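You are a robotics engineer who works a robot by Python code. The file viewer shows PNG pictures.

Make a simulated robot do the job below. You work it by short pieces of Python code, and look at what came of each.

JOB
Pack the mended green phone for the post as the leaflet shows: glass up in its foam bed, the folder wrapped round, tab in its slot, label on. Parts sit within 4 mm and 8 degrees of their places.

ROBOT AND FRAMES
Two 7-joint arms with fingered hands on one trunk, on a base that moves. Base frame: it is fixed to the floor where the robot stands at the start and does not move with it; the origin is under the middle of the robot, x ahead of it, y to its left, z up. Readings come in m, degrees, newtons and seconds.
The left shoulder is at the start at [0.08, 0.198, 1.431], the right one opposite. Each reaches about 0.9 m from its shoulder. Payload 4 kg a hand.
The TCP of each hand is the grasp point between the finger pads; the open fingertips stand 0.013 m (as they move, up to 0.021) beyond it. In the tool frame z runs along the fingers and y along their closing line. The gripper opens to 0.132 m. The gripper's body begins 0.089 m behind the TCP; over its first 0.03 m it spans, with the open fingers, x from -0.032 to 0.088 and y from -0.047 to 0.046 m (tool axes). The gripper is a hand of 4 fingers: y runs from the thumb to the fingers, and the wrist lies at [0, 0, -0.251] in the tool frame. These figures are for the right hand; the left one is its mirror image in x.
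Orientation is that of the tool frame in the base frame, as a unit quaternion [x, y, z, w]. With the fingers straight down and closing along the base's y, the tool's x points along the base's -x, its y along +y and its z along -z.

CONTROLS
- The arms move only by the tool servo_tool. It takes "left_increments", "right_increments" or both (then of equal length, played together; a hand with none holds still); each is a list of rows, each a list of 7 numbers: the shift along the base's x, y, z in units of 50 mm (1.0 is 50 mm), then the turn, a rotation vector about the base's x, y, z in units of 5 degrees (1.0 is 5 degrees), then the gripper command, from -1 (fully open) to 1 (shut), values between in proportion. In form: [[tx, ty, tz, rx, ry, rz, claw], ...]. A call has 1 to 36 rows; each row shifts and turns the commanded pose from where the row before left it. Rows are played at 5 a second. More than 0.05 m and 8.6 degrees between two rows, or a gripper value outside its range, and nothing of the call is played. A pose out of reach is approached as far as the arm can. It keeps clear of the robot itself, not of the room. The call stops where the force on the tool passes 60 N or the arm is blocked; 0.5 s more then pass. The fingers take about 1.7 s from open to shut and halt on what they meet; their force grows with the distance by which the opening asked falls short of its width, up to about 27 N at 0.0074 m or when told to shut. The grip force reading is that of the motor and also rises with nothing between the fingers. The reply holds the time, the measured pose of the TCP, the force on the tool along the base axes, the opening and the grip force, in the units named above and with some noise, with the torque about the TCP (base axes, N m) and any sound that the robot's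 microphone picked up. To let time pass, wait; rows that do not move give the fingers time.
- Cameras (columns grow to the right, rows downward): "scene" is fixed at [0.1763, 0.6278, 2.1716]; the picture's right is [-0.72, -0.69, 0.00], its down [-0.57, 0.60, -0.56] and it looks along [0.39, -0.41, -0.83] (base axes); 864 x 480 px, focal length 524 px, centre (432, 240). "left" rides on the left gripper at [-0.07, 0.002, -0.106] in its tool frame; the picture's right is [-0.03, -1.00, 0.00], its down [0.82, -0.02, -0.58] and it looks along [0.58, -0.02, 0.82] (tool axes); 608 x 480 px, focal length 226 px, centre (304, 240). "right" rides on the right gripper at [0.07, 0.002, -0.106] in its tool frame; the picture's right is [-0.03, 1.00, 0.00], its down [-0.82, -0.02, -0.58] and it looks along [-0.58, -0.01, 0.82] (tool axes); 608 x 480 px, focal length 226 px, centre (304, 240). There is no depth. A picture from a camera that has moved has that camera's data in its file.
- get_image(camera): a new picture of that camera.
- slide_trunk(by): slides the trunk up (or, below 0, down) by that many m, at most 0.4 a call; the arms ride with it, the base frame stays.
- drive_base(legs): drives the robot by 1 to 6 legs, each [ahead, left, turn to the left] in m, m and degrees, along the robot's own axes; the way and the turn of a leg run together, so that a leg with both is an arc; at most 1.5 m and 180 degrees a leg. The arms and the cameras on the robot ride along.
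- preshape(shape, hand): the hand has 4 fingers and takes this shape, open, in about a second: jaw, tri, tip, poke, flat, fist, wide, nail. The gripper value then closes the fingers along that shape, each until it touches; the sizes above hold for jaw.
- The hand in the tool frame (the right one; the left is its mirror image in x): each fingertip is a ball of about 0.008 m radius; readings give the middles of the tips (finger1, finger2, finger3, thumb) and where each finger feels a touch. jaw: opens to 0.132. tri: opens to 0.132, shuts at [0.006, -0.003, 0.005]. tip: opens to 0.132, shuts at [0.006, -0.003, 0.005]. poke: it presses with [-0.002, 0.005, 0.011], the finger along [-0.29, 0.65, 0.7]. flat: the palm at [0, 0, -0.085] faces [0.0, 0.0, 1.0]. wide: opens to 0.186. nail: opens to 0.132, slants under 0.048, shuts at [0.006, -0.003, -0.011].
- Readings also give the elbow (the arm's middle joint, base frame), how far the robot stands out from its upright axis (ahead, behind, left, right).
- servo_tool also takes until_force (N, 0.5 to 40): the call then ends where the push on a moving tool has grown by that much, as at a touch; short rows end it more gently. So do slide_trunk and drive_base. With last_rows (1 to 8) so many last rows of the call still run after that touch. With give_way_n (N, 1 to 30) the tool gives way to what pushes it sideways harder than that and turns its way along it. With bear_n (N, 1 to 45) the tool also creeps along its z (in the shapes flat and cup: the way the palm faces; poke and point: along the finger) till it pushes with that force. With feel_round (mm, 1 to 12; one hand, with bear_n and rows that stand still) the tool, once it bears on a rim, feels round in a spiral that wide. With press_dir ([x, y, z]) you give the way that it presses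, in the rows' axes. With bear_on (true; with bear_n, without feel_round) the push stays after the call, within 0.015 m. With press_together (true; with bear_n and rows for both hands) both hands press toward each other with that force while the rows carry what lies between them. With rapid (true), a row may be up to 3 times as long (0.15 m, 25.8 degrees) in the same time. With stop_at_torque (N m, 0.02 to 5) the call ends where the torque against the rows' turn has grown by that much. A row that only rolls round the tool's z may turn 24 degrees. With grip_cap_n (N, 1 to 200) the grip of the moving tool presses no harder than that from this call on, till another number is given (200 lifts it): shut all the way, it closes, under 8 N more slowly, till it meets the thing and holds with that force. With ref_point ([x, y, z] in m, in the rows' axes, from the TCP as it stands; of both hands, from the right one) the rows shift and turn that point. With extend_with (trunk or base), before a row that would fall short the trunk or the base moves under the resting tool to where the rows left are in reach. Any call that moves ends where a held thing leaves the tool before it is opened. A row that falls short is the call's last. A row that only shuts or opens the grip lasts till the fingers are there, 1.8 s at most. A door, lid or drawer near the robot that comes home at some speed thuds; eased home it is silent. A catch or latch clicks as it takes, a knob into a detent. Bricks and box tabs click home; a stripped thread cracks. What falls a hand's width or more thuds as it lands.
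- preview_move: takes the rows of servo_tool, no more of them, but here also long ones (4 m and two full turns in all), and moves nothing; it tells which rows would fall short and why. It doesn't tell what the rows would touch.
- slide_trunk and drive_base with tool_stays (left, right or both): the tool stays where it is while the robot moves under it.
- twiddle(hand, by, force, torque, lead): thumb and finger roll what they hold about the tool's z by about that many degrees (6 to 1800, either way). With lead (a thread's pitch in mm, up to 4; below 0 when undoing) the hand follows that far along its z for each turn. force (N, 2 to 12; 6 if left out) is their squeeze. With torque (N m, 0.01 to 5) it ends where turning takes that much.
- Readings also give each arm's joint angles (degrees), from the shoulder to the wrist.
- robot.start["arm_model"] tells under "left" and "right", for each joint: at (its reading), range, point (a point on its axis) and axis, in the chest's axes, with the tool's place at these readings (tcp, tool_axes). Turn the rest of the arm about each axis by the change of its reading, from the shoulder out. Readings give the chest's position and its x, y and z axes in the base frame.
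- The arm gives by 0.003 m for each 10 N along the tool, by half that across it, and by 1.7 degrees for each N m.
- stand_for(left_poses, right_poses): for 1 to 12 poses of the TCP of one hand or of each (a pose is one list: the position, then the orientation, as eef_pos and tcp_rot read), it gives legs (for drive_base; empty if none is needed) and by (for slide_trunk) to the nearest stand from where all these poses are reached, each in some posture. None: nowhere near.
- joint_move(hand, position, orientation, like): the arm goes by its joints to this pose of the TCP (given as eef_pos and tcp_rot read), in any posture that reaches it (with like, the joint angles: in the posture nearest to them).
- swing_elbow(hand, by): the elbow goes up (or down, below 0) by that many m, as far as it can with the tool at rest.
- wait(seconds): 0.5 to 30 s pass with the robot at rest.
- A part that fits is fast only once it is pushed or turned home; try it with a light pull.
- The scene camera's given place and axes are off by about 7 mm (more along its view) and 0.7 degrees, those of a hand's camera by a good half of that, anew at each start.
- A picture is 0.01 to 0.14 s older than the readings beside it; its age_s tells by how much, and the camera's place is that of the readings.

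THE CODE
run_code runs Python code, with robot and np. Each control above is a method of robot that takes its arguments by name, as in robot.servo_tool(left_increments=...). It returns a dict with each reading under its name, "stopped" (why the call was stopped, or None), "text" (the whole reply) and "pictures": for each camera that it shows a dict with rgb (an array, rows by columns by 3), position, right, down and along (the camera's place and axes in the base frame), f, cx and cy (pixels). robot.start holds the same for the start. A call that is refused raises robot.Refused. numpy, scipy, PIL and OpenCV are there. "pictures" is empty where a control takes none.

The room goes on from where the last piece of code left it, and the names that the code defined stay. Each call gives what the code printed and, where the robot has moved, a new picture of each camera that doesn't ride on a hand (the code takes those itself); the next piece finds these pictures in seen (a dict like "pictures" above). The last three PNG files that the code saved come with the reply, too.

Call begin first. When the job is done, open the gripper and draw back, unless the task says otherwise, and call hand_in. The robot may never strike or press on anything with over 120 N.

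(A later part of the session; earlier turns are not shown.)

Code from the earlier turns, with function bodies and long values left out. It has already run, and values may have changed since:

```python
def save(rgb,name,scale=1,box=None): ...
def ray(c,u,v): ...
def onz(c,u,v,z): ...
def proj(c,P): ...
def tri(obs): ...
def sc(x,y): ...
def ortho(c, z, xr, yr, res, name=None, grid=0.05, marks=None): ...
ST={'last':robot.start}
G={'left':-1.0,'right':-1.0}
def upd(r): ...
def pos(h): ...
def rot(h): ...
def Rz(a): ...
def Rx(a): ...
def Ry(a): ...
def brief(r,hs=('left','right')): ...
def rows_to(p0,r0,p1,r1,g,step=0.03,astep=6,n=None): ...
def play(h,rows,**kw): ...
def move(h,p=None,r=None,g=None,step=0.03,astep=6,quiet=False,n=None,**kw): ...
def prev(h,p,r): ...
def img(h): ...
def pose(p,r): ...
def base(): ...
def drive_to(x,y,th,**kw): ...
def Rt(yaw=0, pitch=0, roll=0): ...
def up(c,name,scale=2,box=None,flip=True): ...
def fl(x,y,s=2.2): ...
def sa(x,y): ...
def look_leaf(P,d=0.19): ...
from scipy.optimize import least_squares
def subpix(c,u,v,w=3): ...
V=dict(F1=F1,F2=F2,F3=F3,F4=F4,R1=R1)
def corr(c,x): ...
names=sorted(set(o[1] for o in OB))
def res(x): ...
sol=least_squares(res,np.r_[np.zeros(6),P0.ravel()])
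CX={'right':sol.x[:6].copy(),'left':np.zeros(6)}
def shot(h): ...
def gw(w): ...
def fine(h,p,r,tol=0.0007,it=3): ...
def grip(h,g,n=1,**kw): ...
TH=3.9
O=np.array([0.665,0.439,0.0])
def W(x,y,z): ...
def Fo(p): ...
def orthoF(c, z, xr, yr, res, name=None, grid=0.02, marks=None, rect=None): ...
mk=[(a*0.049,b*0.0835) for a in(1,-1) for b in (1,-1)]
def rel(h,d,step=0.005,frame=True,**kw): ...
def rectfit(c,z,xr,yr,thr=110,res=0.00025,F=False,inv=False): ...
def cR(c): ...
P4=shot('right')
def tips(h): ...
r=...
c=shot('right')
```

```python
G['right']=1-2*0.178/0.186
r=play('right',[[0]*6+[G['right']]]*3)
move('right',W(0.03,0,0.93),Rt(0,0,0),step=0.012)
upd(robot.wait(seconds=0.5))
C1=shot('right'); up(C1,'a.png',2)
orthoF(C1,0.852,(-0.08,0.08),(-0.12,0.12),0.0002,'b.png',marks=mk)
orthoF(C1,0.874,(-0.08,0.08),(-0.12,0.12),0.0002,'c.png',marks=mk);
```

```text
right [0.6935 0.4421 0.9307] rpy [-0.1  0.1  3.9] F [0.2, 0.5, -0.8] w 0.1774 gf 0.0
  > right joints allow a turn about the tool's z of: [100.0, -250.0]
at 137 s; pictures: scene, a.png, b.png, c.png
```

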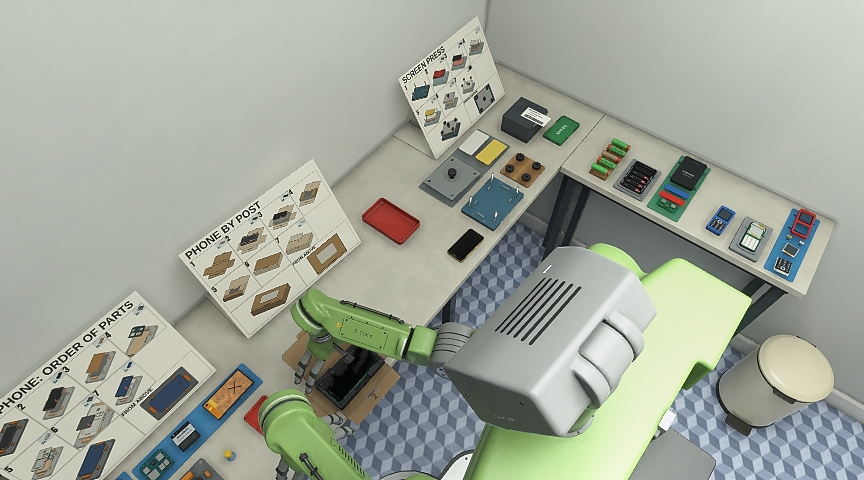

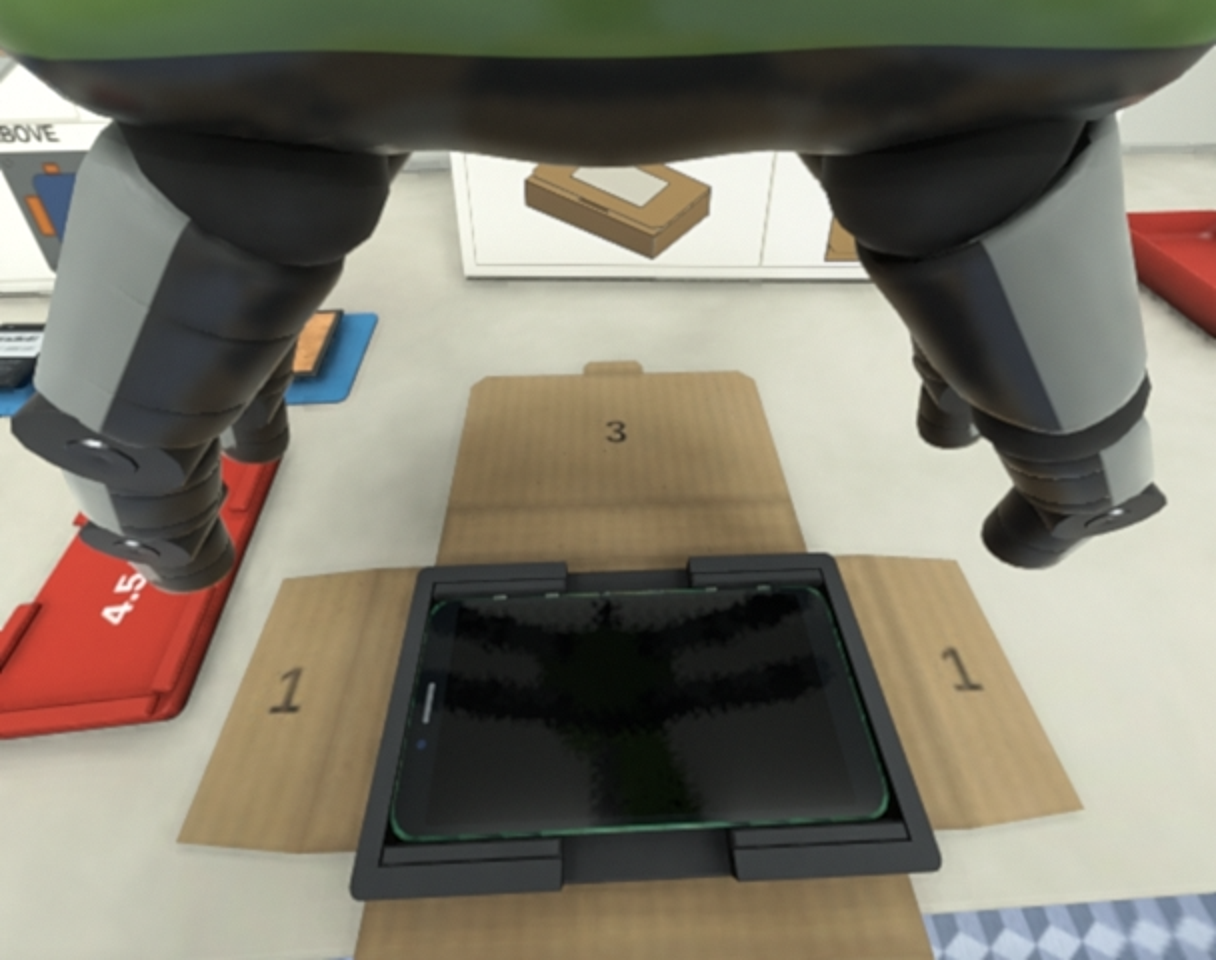

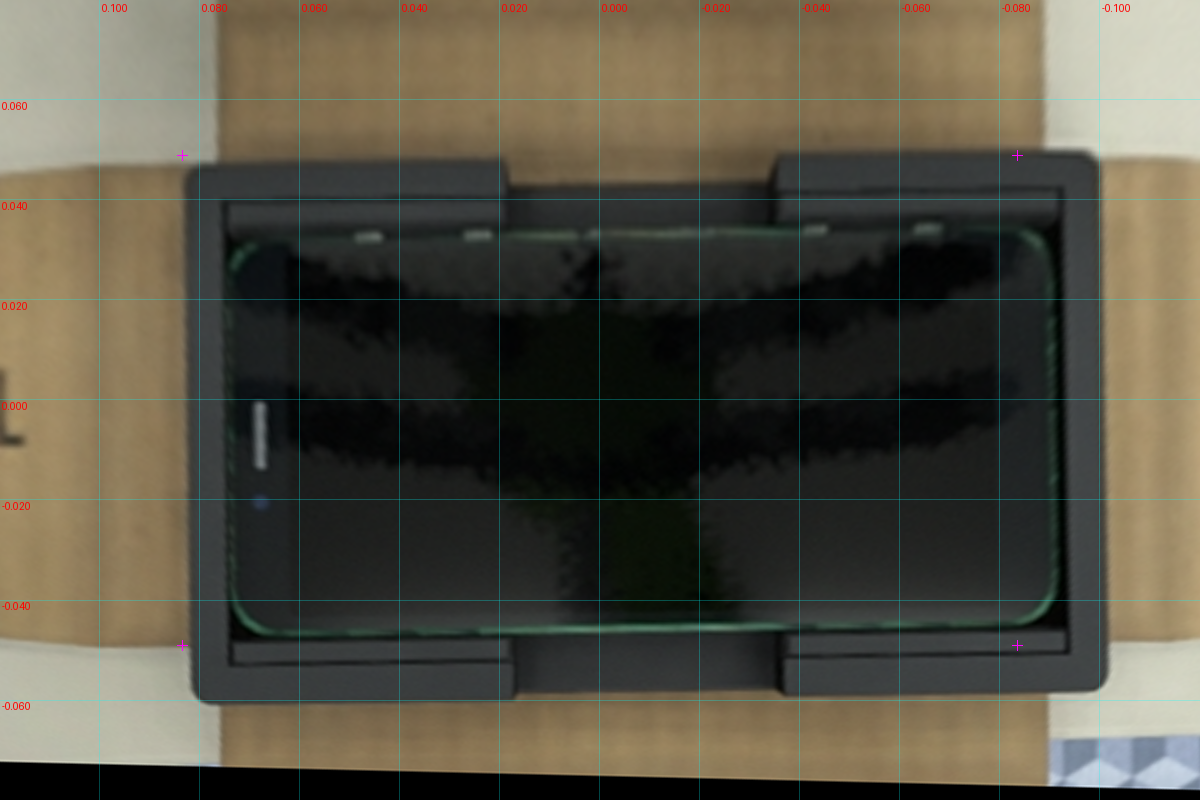

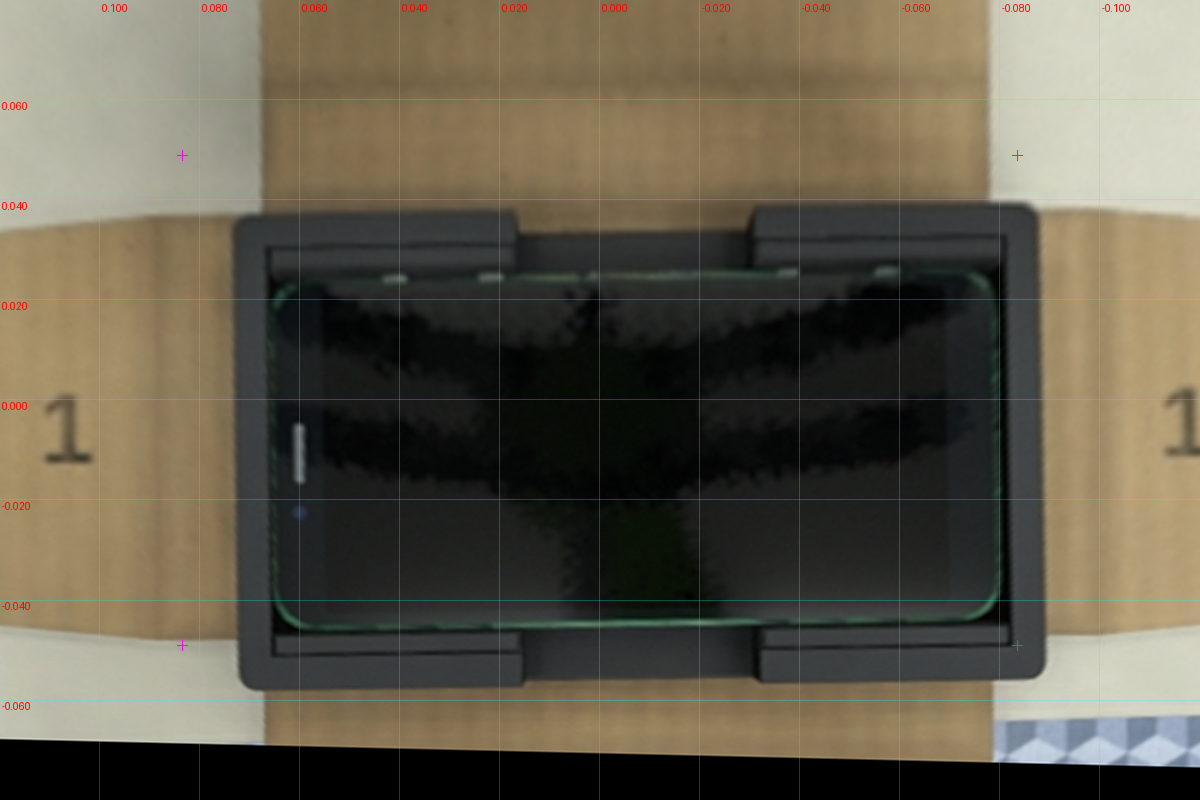

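```python
move('right',W(-0.0095,-0.008,0.885),Rt(0.8),step=0.012)
fine('right',W(-0.0095,-0.008,0.8615),Rt(0.8),it=3)
print(Fo(pos('right')))
r=grip('right',1-2*0.145/0.186,5,grip_cap_n=12); print(r.get('right_touch')); print(tips('right'))
p_g=Fo(pos('right'))
rel('right',[0,0,0.004],step=0.001)
rel('right',[0.009,0.0015,0],step=0.002)
r=upd(robot.wait(seconds=0.5)); brief(r,('right',)); print(Fo(pos('right'))-p_g)
C2=shot('right'); dz=Fo(pos('right'))[2]-p_g[2]
orthoF(C2,0.852,(-0.1,0.08),(-0.16,0.14),0.00025,'b.png',marks=mk)
orthoF(C2,0.874+dz,(-0.1,0.08),(-0.16,0.14),0.00025,'c.png',marks=mk);
```

```text
right [0.6573 0.4305 0.8833] rpy [ 0.2 -0.   4.5] F [0.0, 0.2, 0.3] w 0.1774 gf 0.0
  > right joints allow a turn about the tool's z of: [100.0, -250.0]
right [0.6573 0.4311 0.8623] rpy [0.  0.2 4.5] F [-0.1, 0.2, 0.5] w 0.1774 gf 0.1
  > right joints allow a turn about the tool's z of: [90.0, -250.0]
[-0.0082 -0.0074  0.8623]
right [0.6562 0.4311 0.8641] rpy [0.  0.2 4.5] F [0.2, 0.3, 3.2] w 0.1603 gf 12.1
  > right joints allow a turn about the tool's z of: [90.0, -250.0]
[[0.0178, 0.0794, -0.0099], [-0.0177, 0.0812, -0.0098], [-0.0179, -0.0799, -0.0093], [0.0178, -0.0818, -0.0092]]
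[[-0.0278  0.0791  0.868 ]
 [ 0.008   0.0799  0.8678]
 [ 0.0102 -0.0954  0.868 ]
 [-0.0262 -0.0954  0.8678]]
right Fo [-0.0101 -0.0068  0.8652] F [-0.9, 1.3, -1.7] 
right Fo [-0.0011 -0.0059  0.8655] F [-0.3, 0.5, -1.3] 
right [0.6642 0.433  0.8656] rpy [-0.1  0.3  4.6] F [-0.2, -0.3, -1.1] w 0.1603 gf 11.9
[0.0081 0.0014 0.0015]
at 145 s; pictures: scene, b.png, c.png
```

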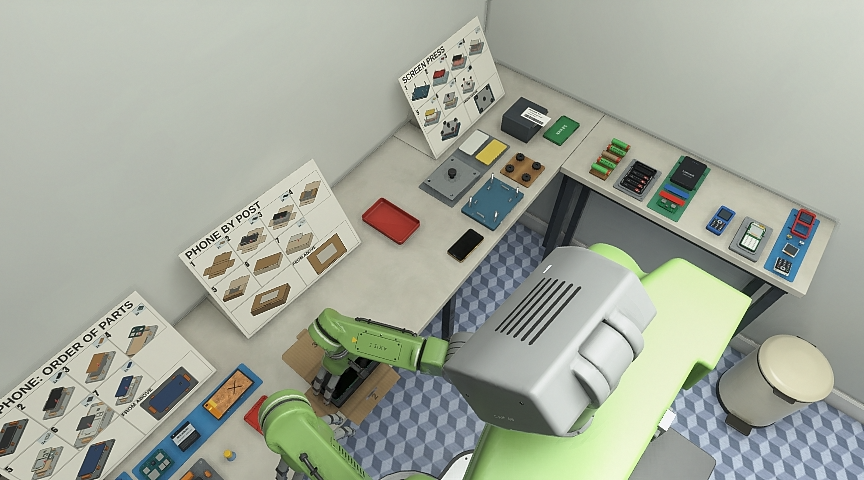

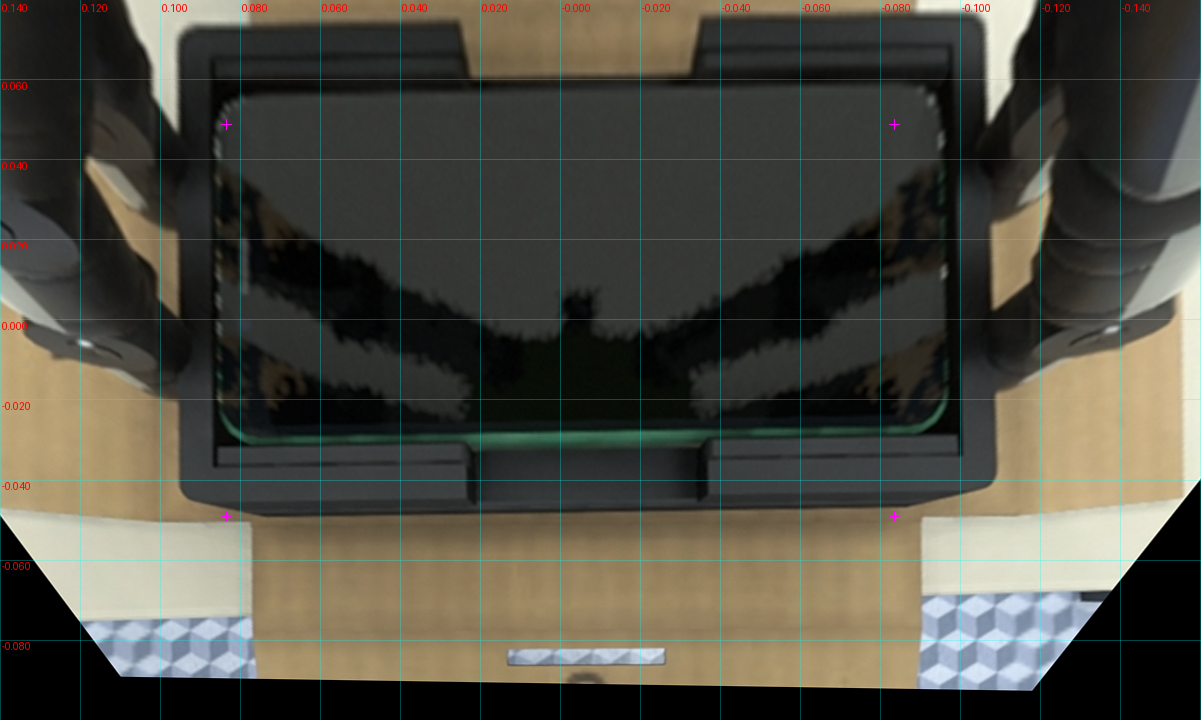

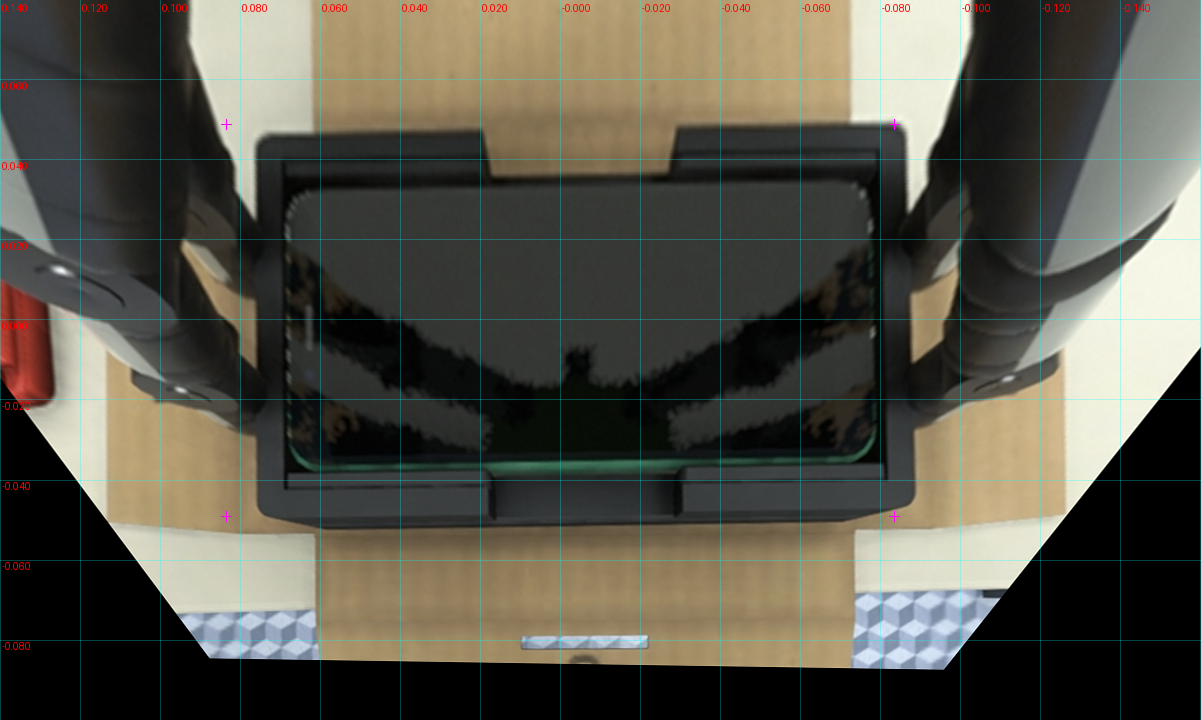

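```python
rel('right',[0,0,-0.006],step=0.001,until_force=3)
r=grip('right',1-2*0.178/0.186,4)
rel('right',[0,0,0.05],step=0.012)
r=upd(robot.preshape(shape='jaw',hand='right')); G['right']=-1
def touch(h,x,y,z0,dz=0.02,f=2.5,r=None):
    move(h,W(x,y,z0),r,step=0.015,quiet=True)
    res=play(h,[[0,0,-0.001/0.05,0,0,0,G[h]]]*int(dz/0.001),until_force=f)
    print('touch',Fo(pos(h)),res[h+'_force'],bool(res['stopped']),'tipz',tips(h)[:,2].round(4))
    return res
G['right']=gw(0.138-0.016+0.02); 
# tips at +-0.074: over the phone's ends / rim
G['right']=gw(0.09); play('right',[[0]*6+[G['right']]]*3)
touch('right',-0.001,-0.006,0.895,0.02,2.5,Rt(0.5))
r=play('right',[[0]*6+[G['right']]]*8,bear_n=14); brief(r,('right',)); print(Fo(pos('right')),tips('right')[:,2])
r=play('right',[[0]*6+[G['right']]]*8,bear_n=2.5); brief(r,('right',)); print(Fo(pos('right')),tips('right')[:,2])
c=shot('right'); up(c,'a.png',2)
```

```text
right Fo [ 0.0003 -0.0051  0.8641] F [-0.5, 0.2, -0.3] stopped in row 5 (right hand): the force on the tool changed by as much as was asked; the commanded pose now lies on the row's line, as far along as the tool got
right [0.6651 0.4343 0.8639] rpy [-0.1  0.3  4.6] F [0.0, 0.6, -0.8] w 0.1763 gf 0.0
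  > right joints allow a turn about the tool's z of: [90.0, -250.0]
right Fo [ 0.0004 -0.0076  0.9141] F [0.1, -0.9, 0.5] 
touch [-0.001  -0.0047  0.8874] [0.4, -0.1, 0.6] True tipz [0.8819 0.8824 0.882  0.8825]
right [0.6642 0.4352 0.8856] rpy [ 0.2 -0.5  4.5] F [-0.7, -2.1, 14.6] w 0.0903 gf 0.0
  > right joints allow a turn about the tool's z of: [90.0, -250.0]
[-0.0011 -0.0037  0.8856] [0.8803 0.8808 0.8798 0.8805]
right [0.6638 0.4349 0.8855] rpy [ 0.1 -0.3  4.6] F [-0.1, 0.3, 3.2] w 0.0897 gf 0.0
  > right joints allow a turn about the tool's z of: [100.0, -250.0]
[-0.0015 -0.004   0.8855] [0.8812 0.8806 0.8798 0.8805]
at 160 s; pictures: scene, a.png
```

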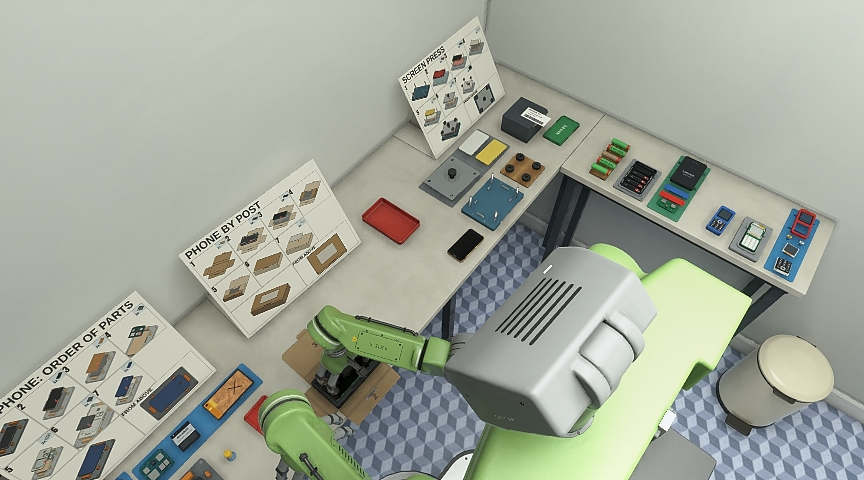

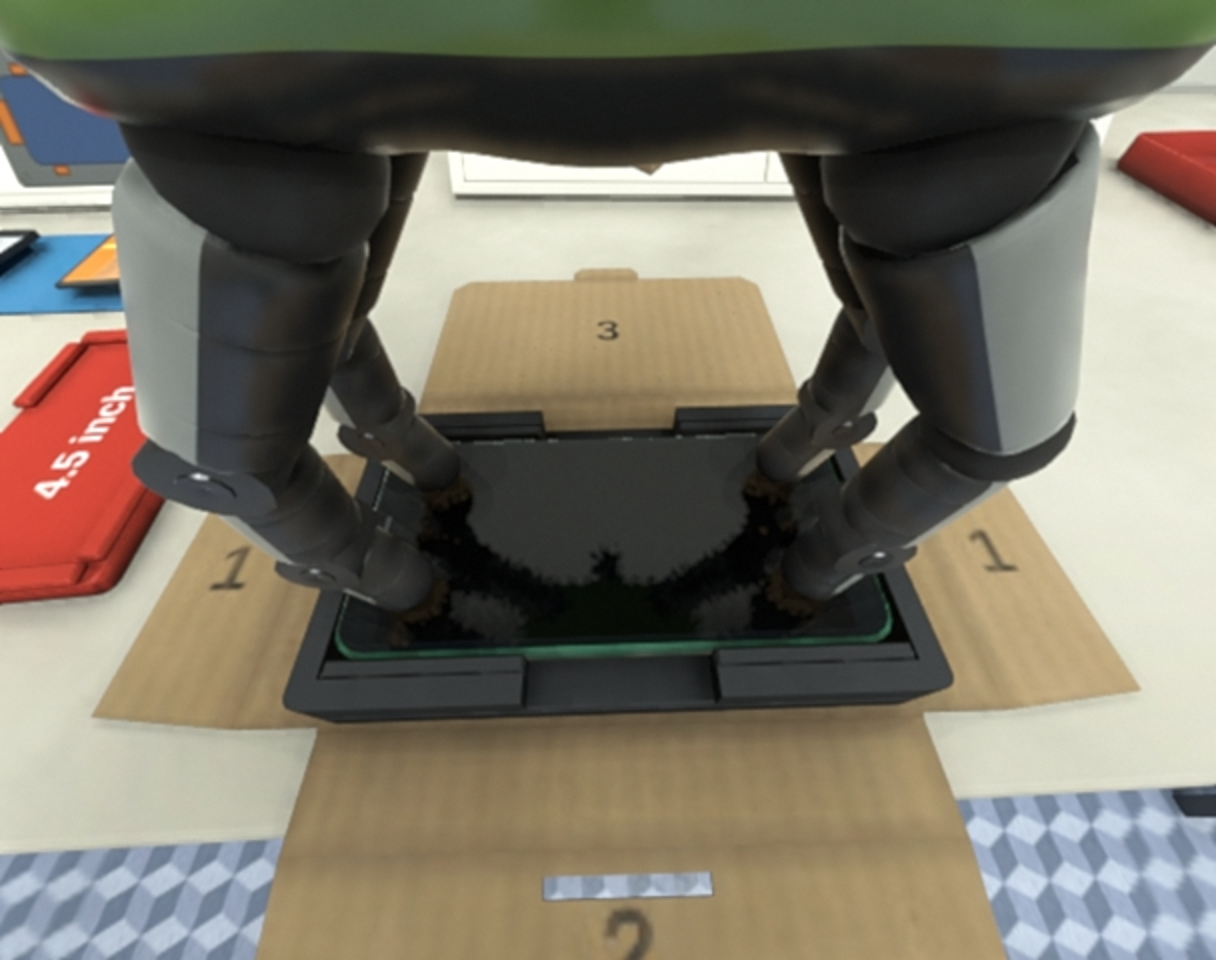

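```python
rel('right',[0,0,0.05],step=0.012)
G['right']=-1
move('right',W(-0.02,-0.006,0.97),Rt(0,-10)); upd(robot.wait(seconds=0.5)); D0=shot('right')
move('right',W(0.0,-0.15,0.95),Rt(90,0)); upd(robot.wait(seconds=0.5)); D1=shot('right')
move('right',W(0.0,-0.26,0.97),Rt(90,0))
move('left',W(-0.08,0.17,1.03),Rt(0,0))
move('left',W(0,0.13,0.96),Rt(90,0)); upd(robot.wait(seconds=0.5)); L1=shot('left'); up(L1,'a.png',2)
move('left',W(-0.03,0.0,0.97),Rt(170,0)); upd(robot.wait(seconds=0.5)); L2=shot('left'); up(L2,'b.png',2)
move('left',W(0.02,0.0,0.95),Rt(30,0)); upd(robot.wait(seconds=0.5)); L3=shot('left'); up(L3,'c.png',2)
```

```text
right Fo [-0.002  -0.0049  0.9357] F [0.3, 0.4, -0.5] 
right [0.6449 0.4331 0.97  ] rpy [-0.   9.9  3.9] F [0.4, 0.3, 0.6] w 0.1272 gf 0.1
  > right joints allow a turn about the tool's z of: [130.0, -240.0]
right [0.6756 0.2879 0.9478] rpy [-0.2  0.3 93.6] F [-0.6, 0.6, 0.3] w 0.1309 gf 0.1
  > right joints allow a turn about the tool's z of: [220.0, -140.0]
right [0.6829 0.18   0.9713] rpy [ 0.1 -0.1 94.1] F [0.1, 0.5, -0.1] w 0.1309 gf 0.0
  > right joints allow a turn about the tool's z of: [240.0, -120.0]
left [0.5717 0.6059 1.0298] rpy [-0.  -0.1  3.7] F [0.1, -0.4, 0.3] w 0.1319 gf 0.0
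  > left joints allow a turn about the tool's z of: [30.0, -330.0]
left [0.6563 0.5665 0.9592] rpy [-0.1 -0.1 94.1] F [0.7, 0.5, -0.3] w 0.1319 gf 0.1
  > left joints allow a turn about the tool's z of: [140.0, -220.0]
left [0.636  0.438  0.9708] rpy [ -0.2  -0.1 173.9] F [-0.1, 0.1, -0.1] w 0.1319 gf 0.1
  > left joints allow a turn about the tool's z of: [240.0, -130.0]
left [0.6835 0.4405 0.9487] rpy [ 0.4  0.4 34.3] F [-0.4, 0.3, 0.3] w 0.1319 gf 0.1
  > left joints allow a turn about the tool's z of: [100.0, -260.0]
at 184 s; pictures: scene, a.png, b.png, c.png
```

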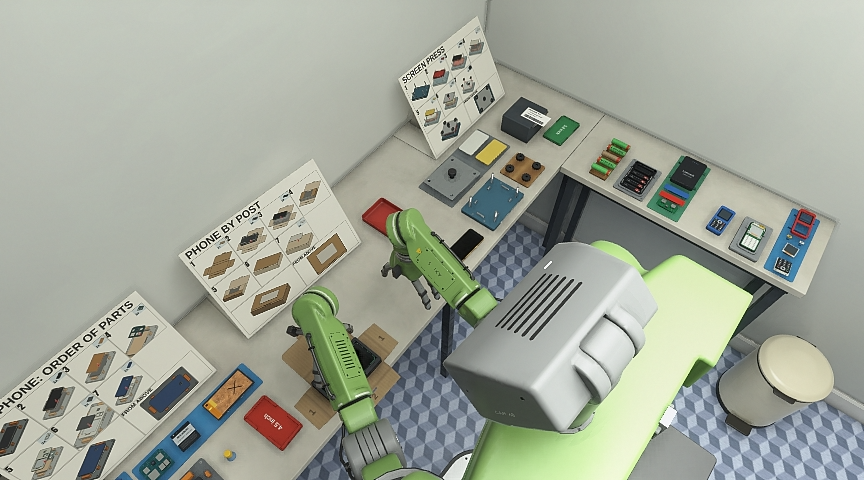

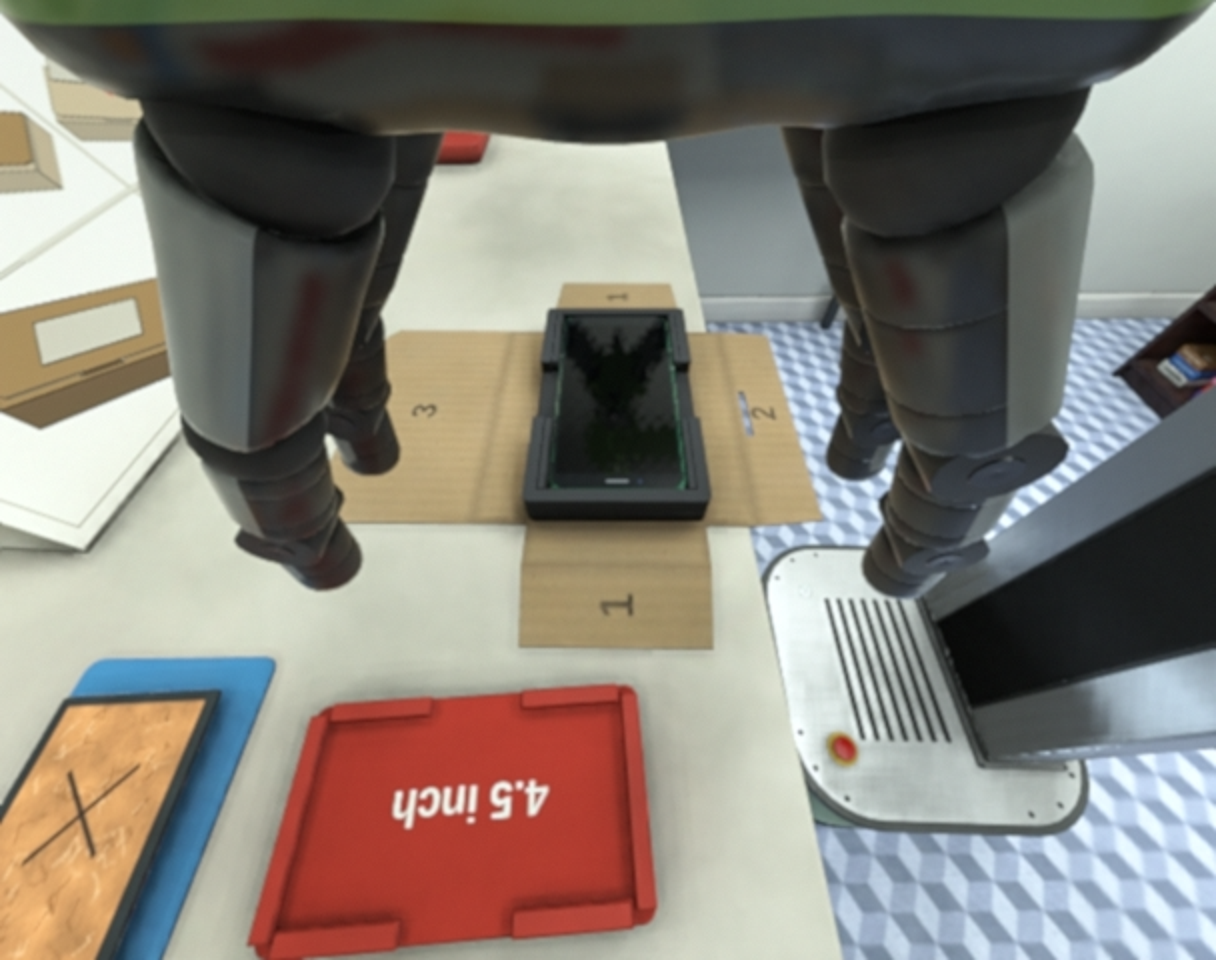

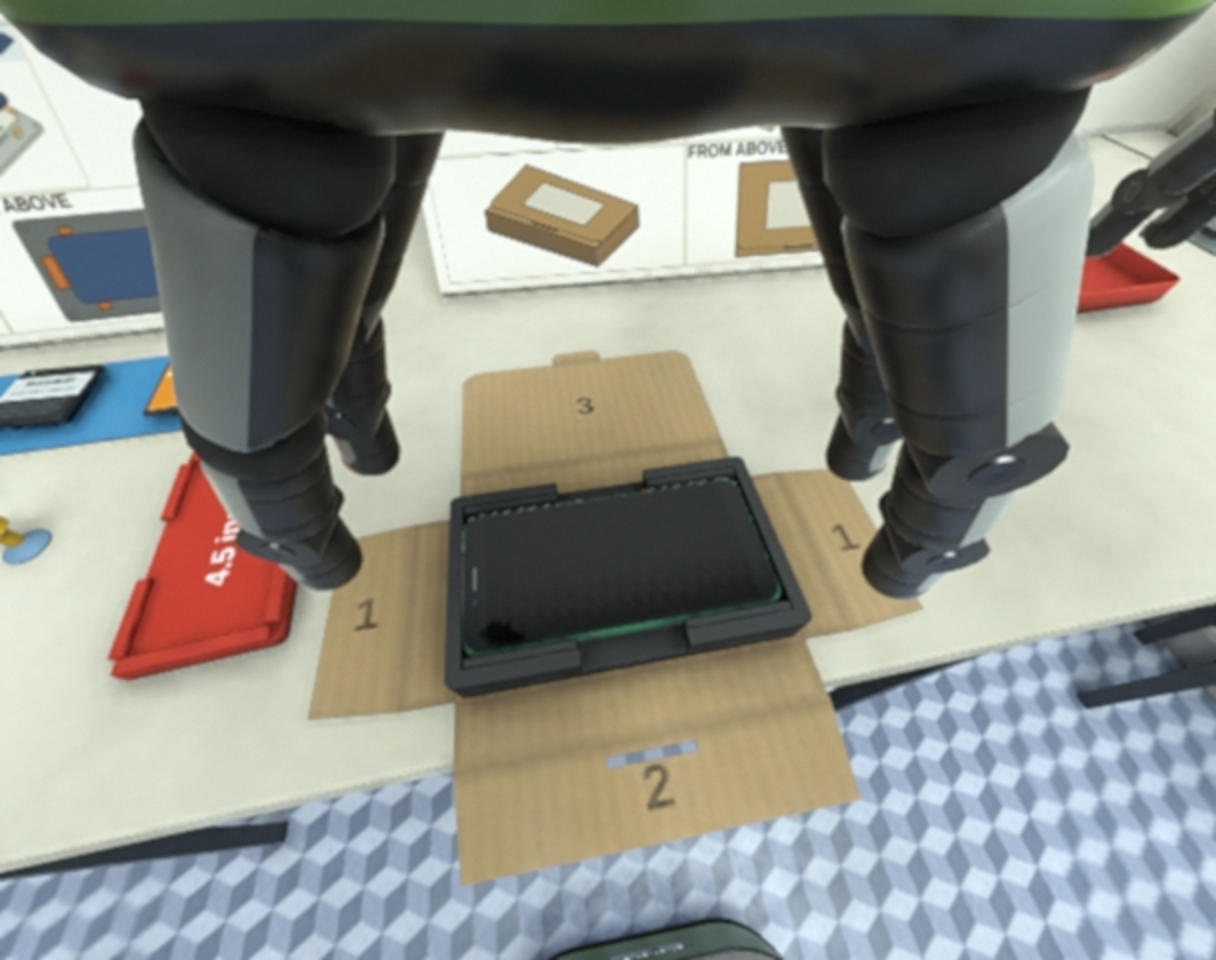

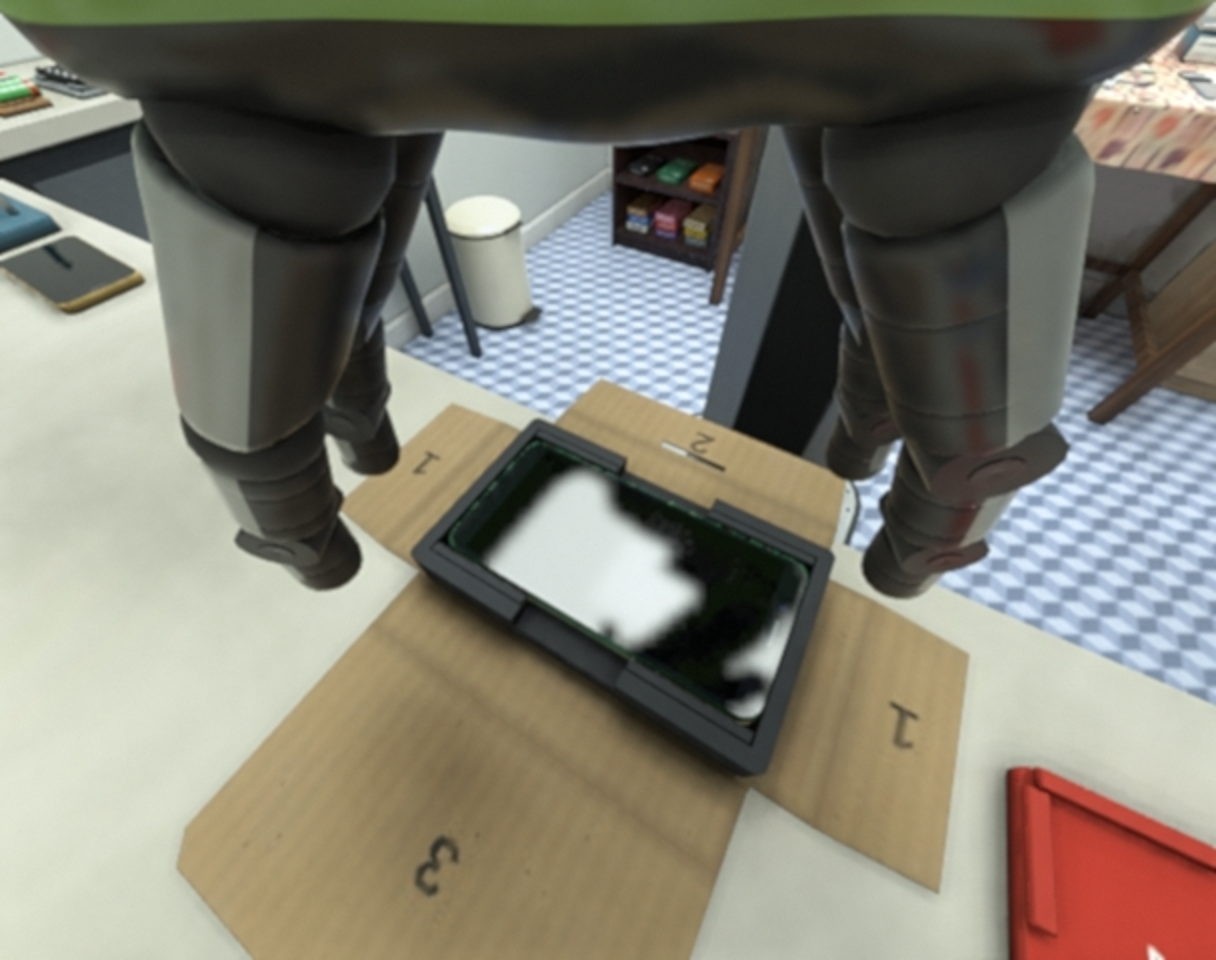

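```python
PM={n:Fo(P) for n,P in zip(names,sol.x[6:].reshape(-1,3))}
for n in PM: print(n,PM[n])
for n in PM: PM[n][2]=0.852
PM['FL']=np.array([-0.1115,0.0792,0.852]);PM['FR']=np.array([-0.1115,-0.0792,0.852])
rawL={'L1':dict(LF=(525,523),LN=(707,525),lF=(519,647),lN=(713,649),FL=(820,521),FR=(769,334),rF=(564,283),rN=(671,284),n3=(425,410)),
'L2':dict(lN=(309,718),LN=(455,703),FL=(462,884),FR=(859,797),RN=(805,639),rN=(922,607),n3=(585,405)),
'L3':dict(LF=(750,789),lF=(940,893),lN=(969,655),FR=(602,379),rN=(454,404),RF=(419,571),n3=(437,866))}
V.update(L1=L1,L2=L2,L3=L3,D0=D0,D1=D1)
OL=[]
for k,d in rawL.items():
    for n,(x,y) in d.items():
        u,v=608-x/2,480-y/2
        if n!='n3': u,v=subpix(V[k],u,v)
        OL.append((k,n,u,v))
def WP(q,P): return O+Rz(TH).apply([q[0],q[1],0])+Rz(TH+q[2]).apply(P)
def res2(x):
    r=[]
    for k,n,u,v in OL: r+=list(proj(corr(V[k],x[:6]),WP(x[6:9],PM[n]))-[u,v])
    return np.r_[r,x[:3]/0.004*0.5,x[3:6]/0.007*0.5]
s2=least_squares(res2,np.zeros(9)); print(np.std(s2.fun),s2.x[:3],np.degrees(s2.x[3:6]),s2.x[6:])
CX['left']=s2.x[:6].copy()
q=s2.x[6:]; O=O+Rz(TH).apply([q[0],q[1],0]); TH=TH+q[2]; print(O,TH)
mk2=[PM[n][:2] for n in PM]
orthoF(D0,0.852,(-0.13,0.2),(-0.17,0.17),0.0003,'b.png',marks=mk2)
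orthoF(D0,0.874,(-0.08,0.08),(-0.12,0.12),0.0002,'c.png',marks=mk);
```

```text
FL [-0.1117  0.0786  0.8538]
FR [-0.1118 -0.0791  0.8506]
LF [0.0488 0.0836 0.8518]
LN [-0.049   0.0842  0.8507]
RF [ 0.0486 -0.0831  0.8531]
RN [-0.0487 -0.0834  0.8511]
lF [0.0451 0.1484 0.8506]
lN [-0.0441  0.1463  0.8513]
n3 [0.1236 0.0003 0.8532]
rF [ 0.0446 -0.147   0.8532]
rN [-0.0445 -0.1471  0.8519]
0.8421727351979855 [0.0017 0.0004 0.0013] [ 0.0904 -0.2743  0.6289] [-0.0016 -0.0059  0.3147]
[0.6638 0.433  0.    ] 4.214742903072589
at 184 s; pictures: b.png, c.png
```

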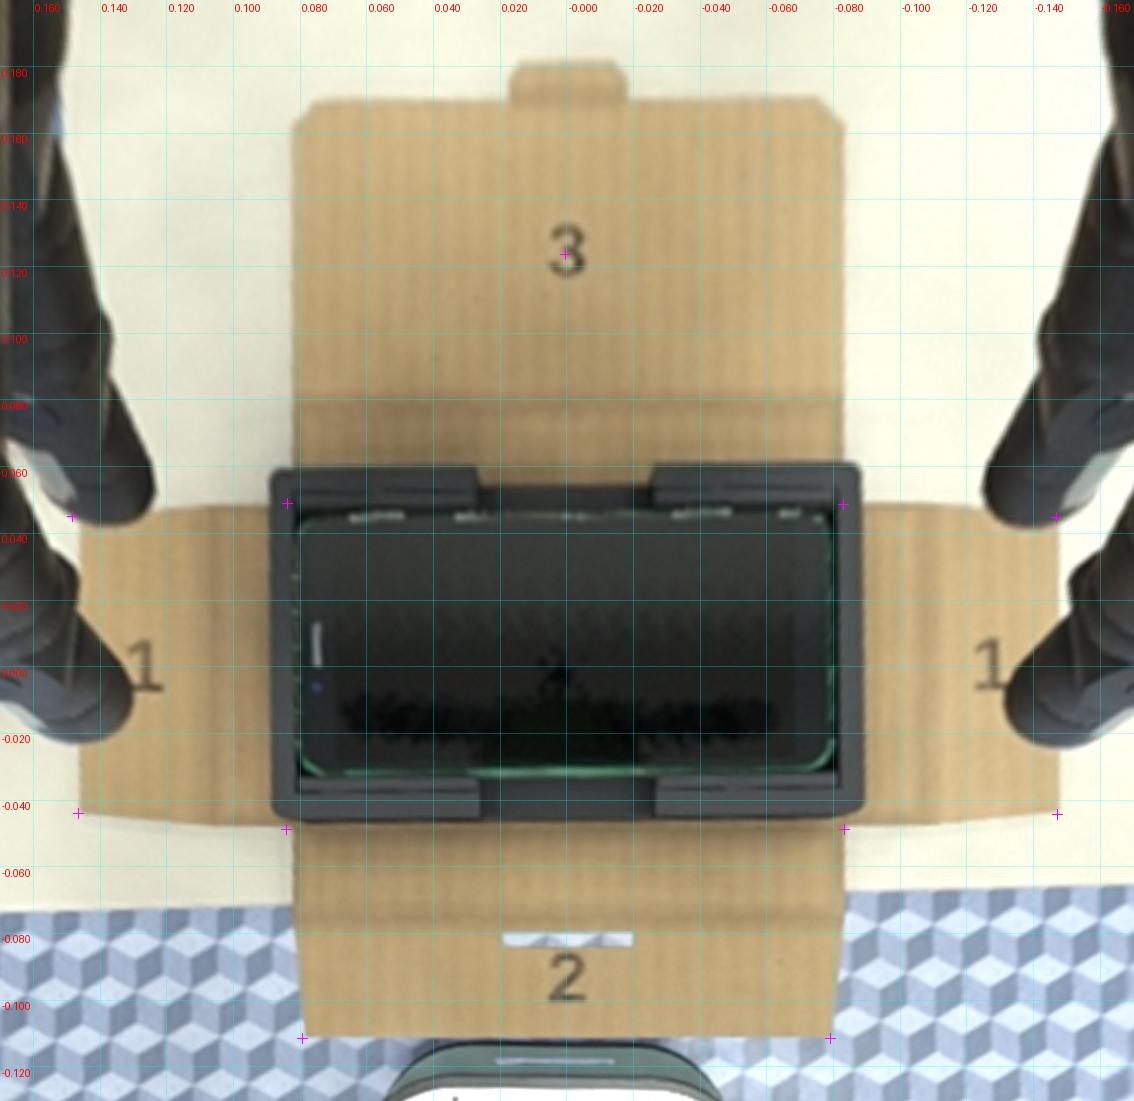

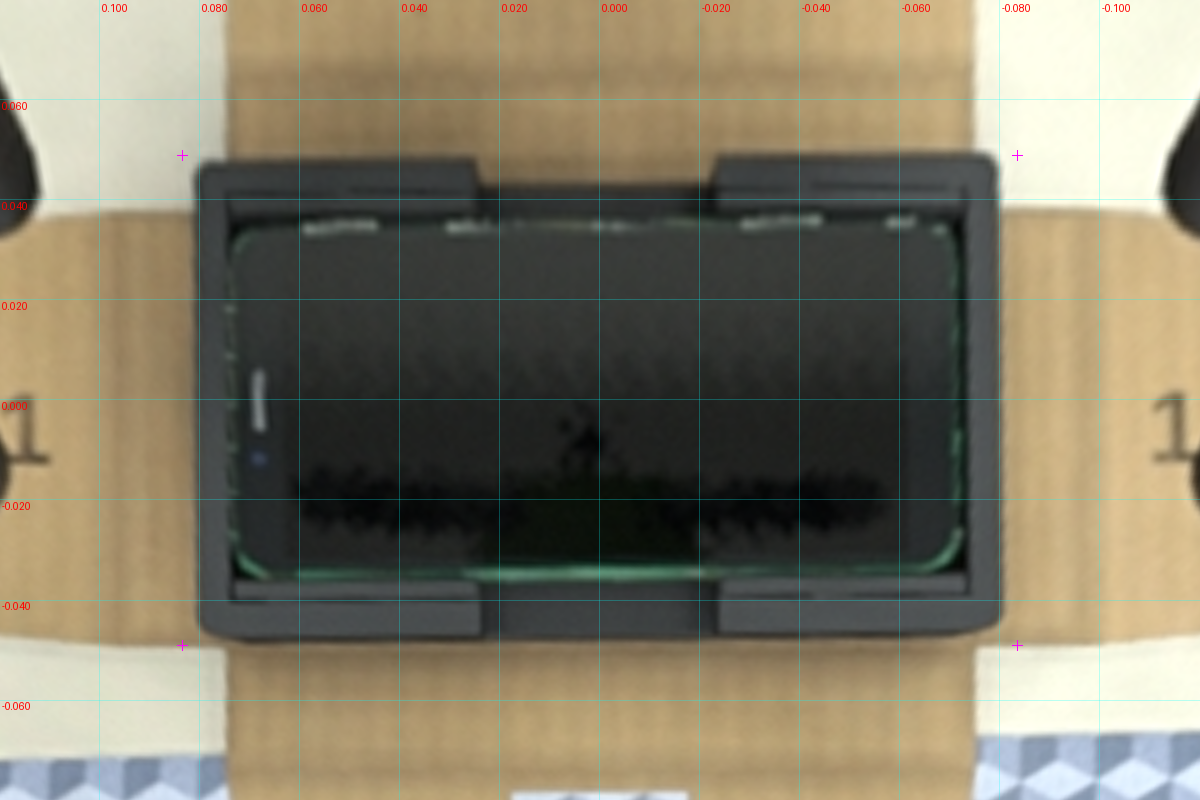

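```python
move('left',W(0.0,0.05,0.93),Rt(90,0))
r=upd(robot.preshape(shape='nail',hand='right')); G['right']=gw(0.04)
move('right',W(0.02,-0.22,0.885),Rt(90,0),step=0.015); play('right',[[0]*6+[G['right']]]*3)
move('right',W(0.02,-0.22,0.86),Rt(90,0),step=0.005,until_force=3)
r=play('right',[[0,0,-0.001/0.05,0,0,0,G['right']]]*15,until_force=3)
r=play('right',[[0]*6+[G['right']]]*5,bear_n=4); brief(r,('right',)); print(r['right_fingertips'],r.get('right_touch')); print(tips('right'))
N1=shot('right'); up(N1,'a.png',5,(170,140,440,300))
c=shot('left'); up(c,'b.png',2)
def toolpt(c,u,v,x=0.029):
    o,d=ray(c,u,v); o=c['tr'].inv().apply(o-c['tp']); d=c['tr'].inv().apply(d)
    return o+d*(x-o[0])/d[0]
for nm,(x,y) in dict(nailDIP=(307,452),nailPIP=(155,381),triDIP=(278,461),triPIP=(174,386)).items(): print(nm,toolpt(N1,608-x/1.6,480-y/1.6))
for nm,(x,y) in dict(openDIP=(298,628),openPIP=(237,530)).items(): print(nm,toolpt(N1,*fl(x,y)))
```

```text
left [0.6614 0.4823 0.9301] rpy [ 0.2 -0.3 93.8] F [-0.5, -0.4, 0.2] w 0.1319 gf 0.1
  > left joints allow a turn about the tool's z of: [150.0, -200.0]
right [0.6988 0.2148 0.884 ] rpy [ 0.2 -0.  94.1] F [0.2, 0.4, -0.2] w 0.0469 gf 0.2
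  > right joints allow a turn about the tool's z of: [210.0, -140.0]
right [0.7006 0.2152 0.8594] rpy [ 0.1 -0.1 94.1] F [-0.1, 0.4, -0.2] w 0.0378 gf 0.1
  > right joints allow a turn about the tool's z of: [210.0, -140.0]
right [0.7013 0.2148 0.8478] rpy [ 0.1 -0.1 94.1] F [-1.0, -0.3, 3.6] w 0.0399 gf 0.1
  > right joints allow a turn about the tool's z of: [210.0, -140.0]
[[0.0181, 0.0282, -0.0108], [-0.0176, 0.028, -0.0107], [-0.0178, -0.028, -0.0115], [0.018, -0.0272, -0.0106]] [[0.0183, 0.024, -0.0034], [-0.0191, 0.0231, -0.0032], None, None]
[[-0.0068 -0.2384  0.8586]
 [-0.0066 -0.2027  0.8586]
 [ 0.0494 -0.2026  0.8593]
 [ 0.0486 -0.2384  0.8583]]
nailDIP [ 0.029   0.0443 -0.0241]
nailPIP [ 0.029   0.0582 -0.0539]
triDIP [ 0.029   0.0534 -0.0193]
triPIP [ 0.029   0.0561 -0.0523]
openDIP [ 0.029   0.0666 -0.0226]
openPIP [ 0.029   0.0562 -0.0525]
at 197 s; pictures: scene, a.png, b.png
```

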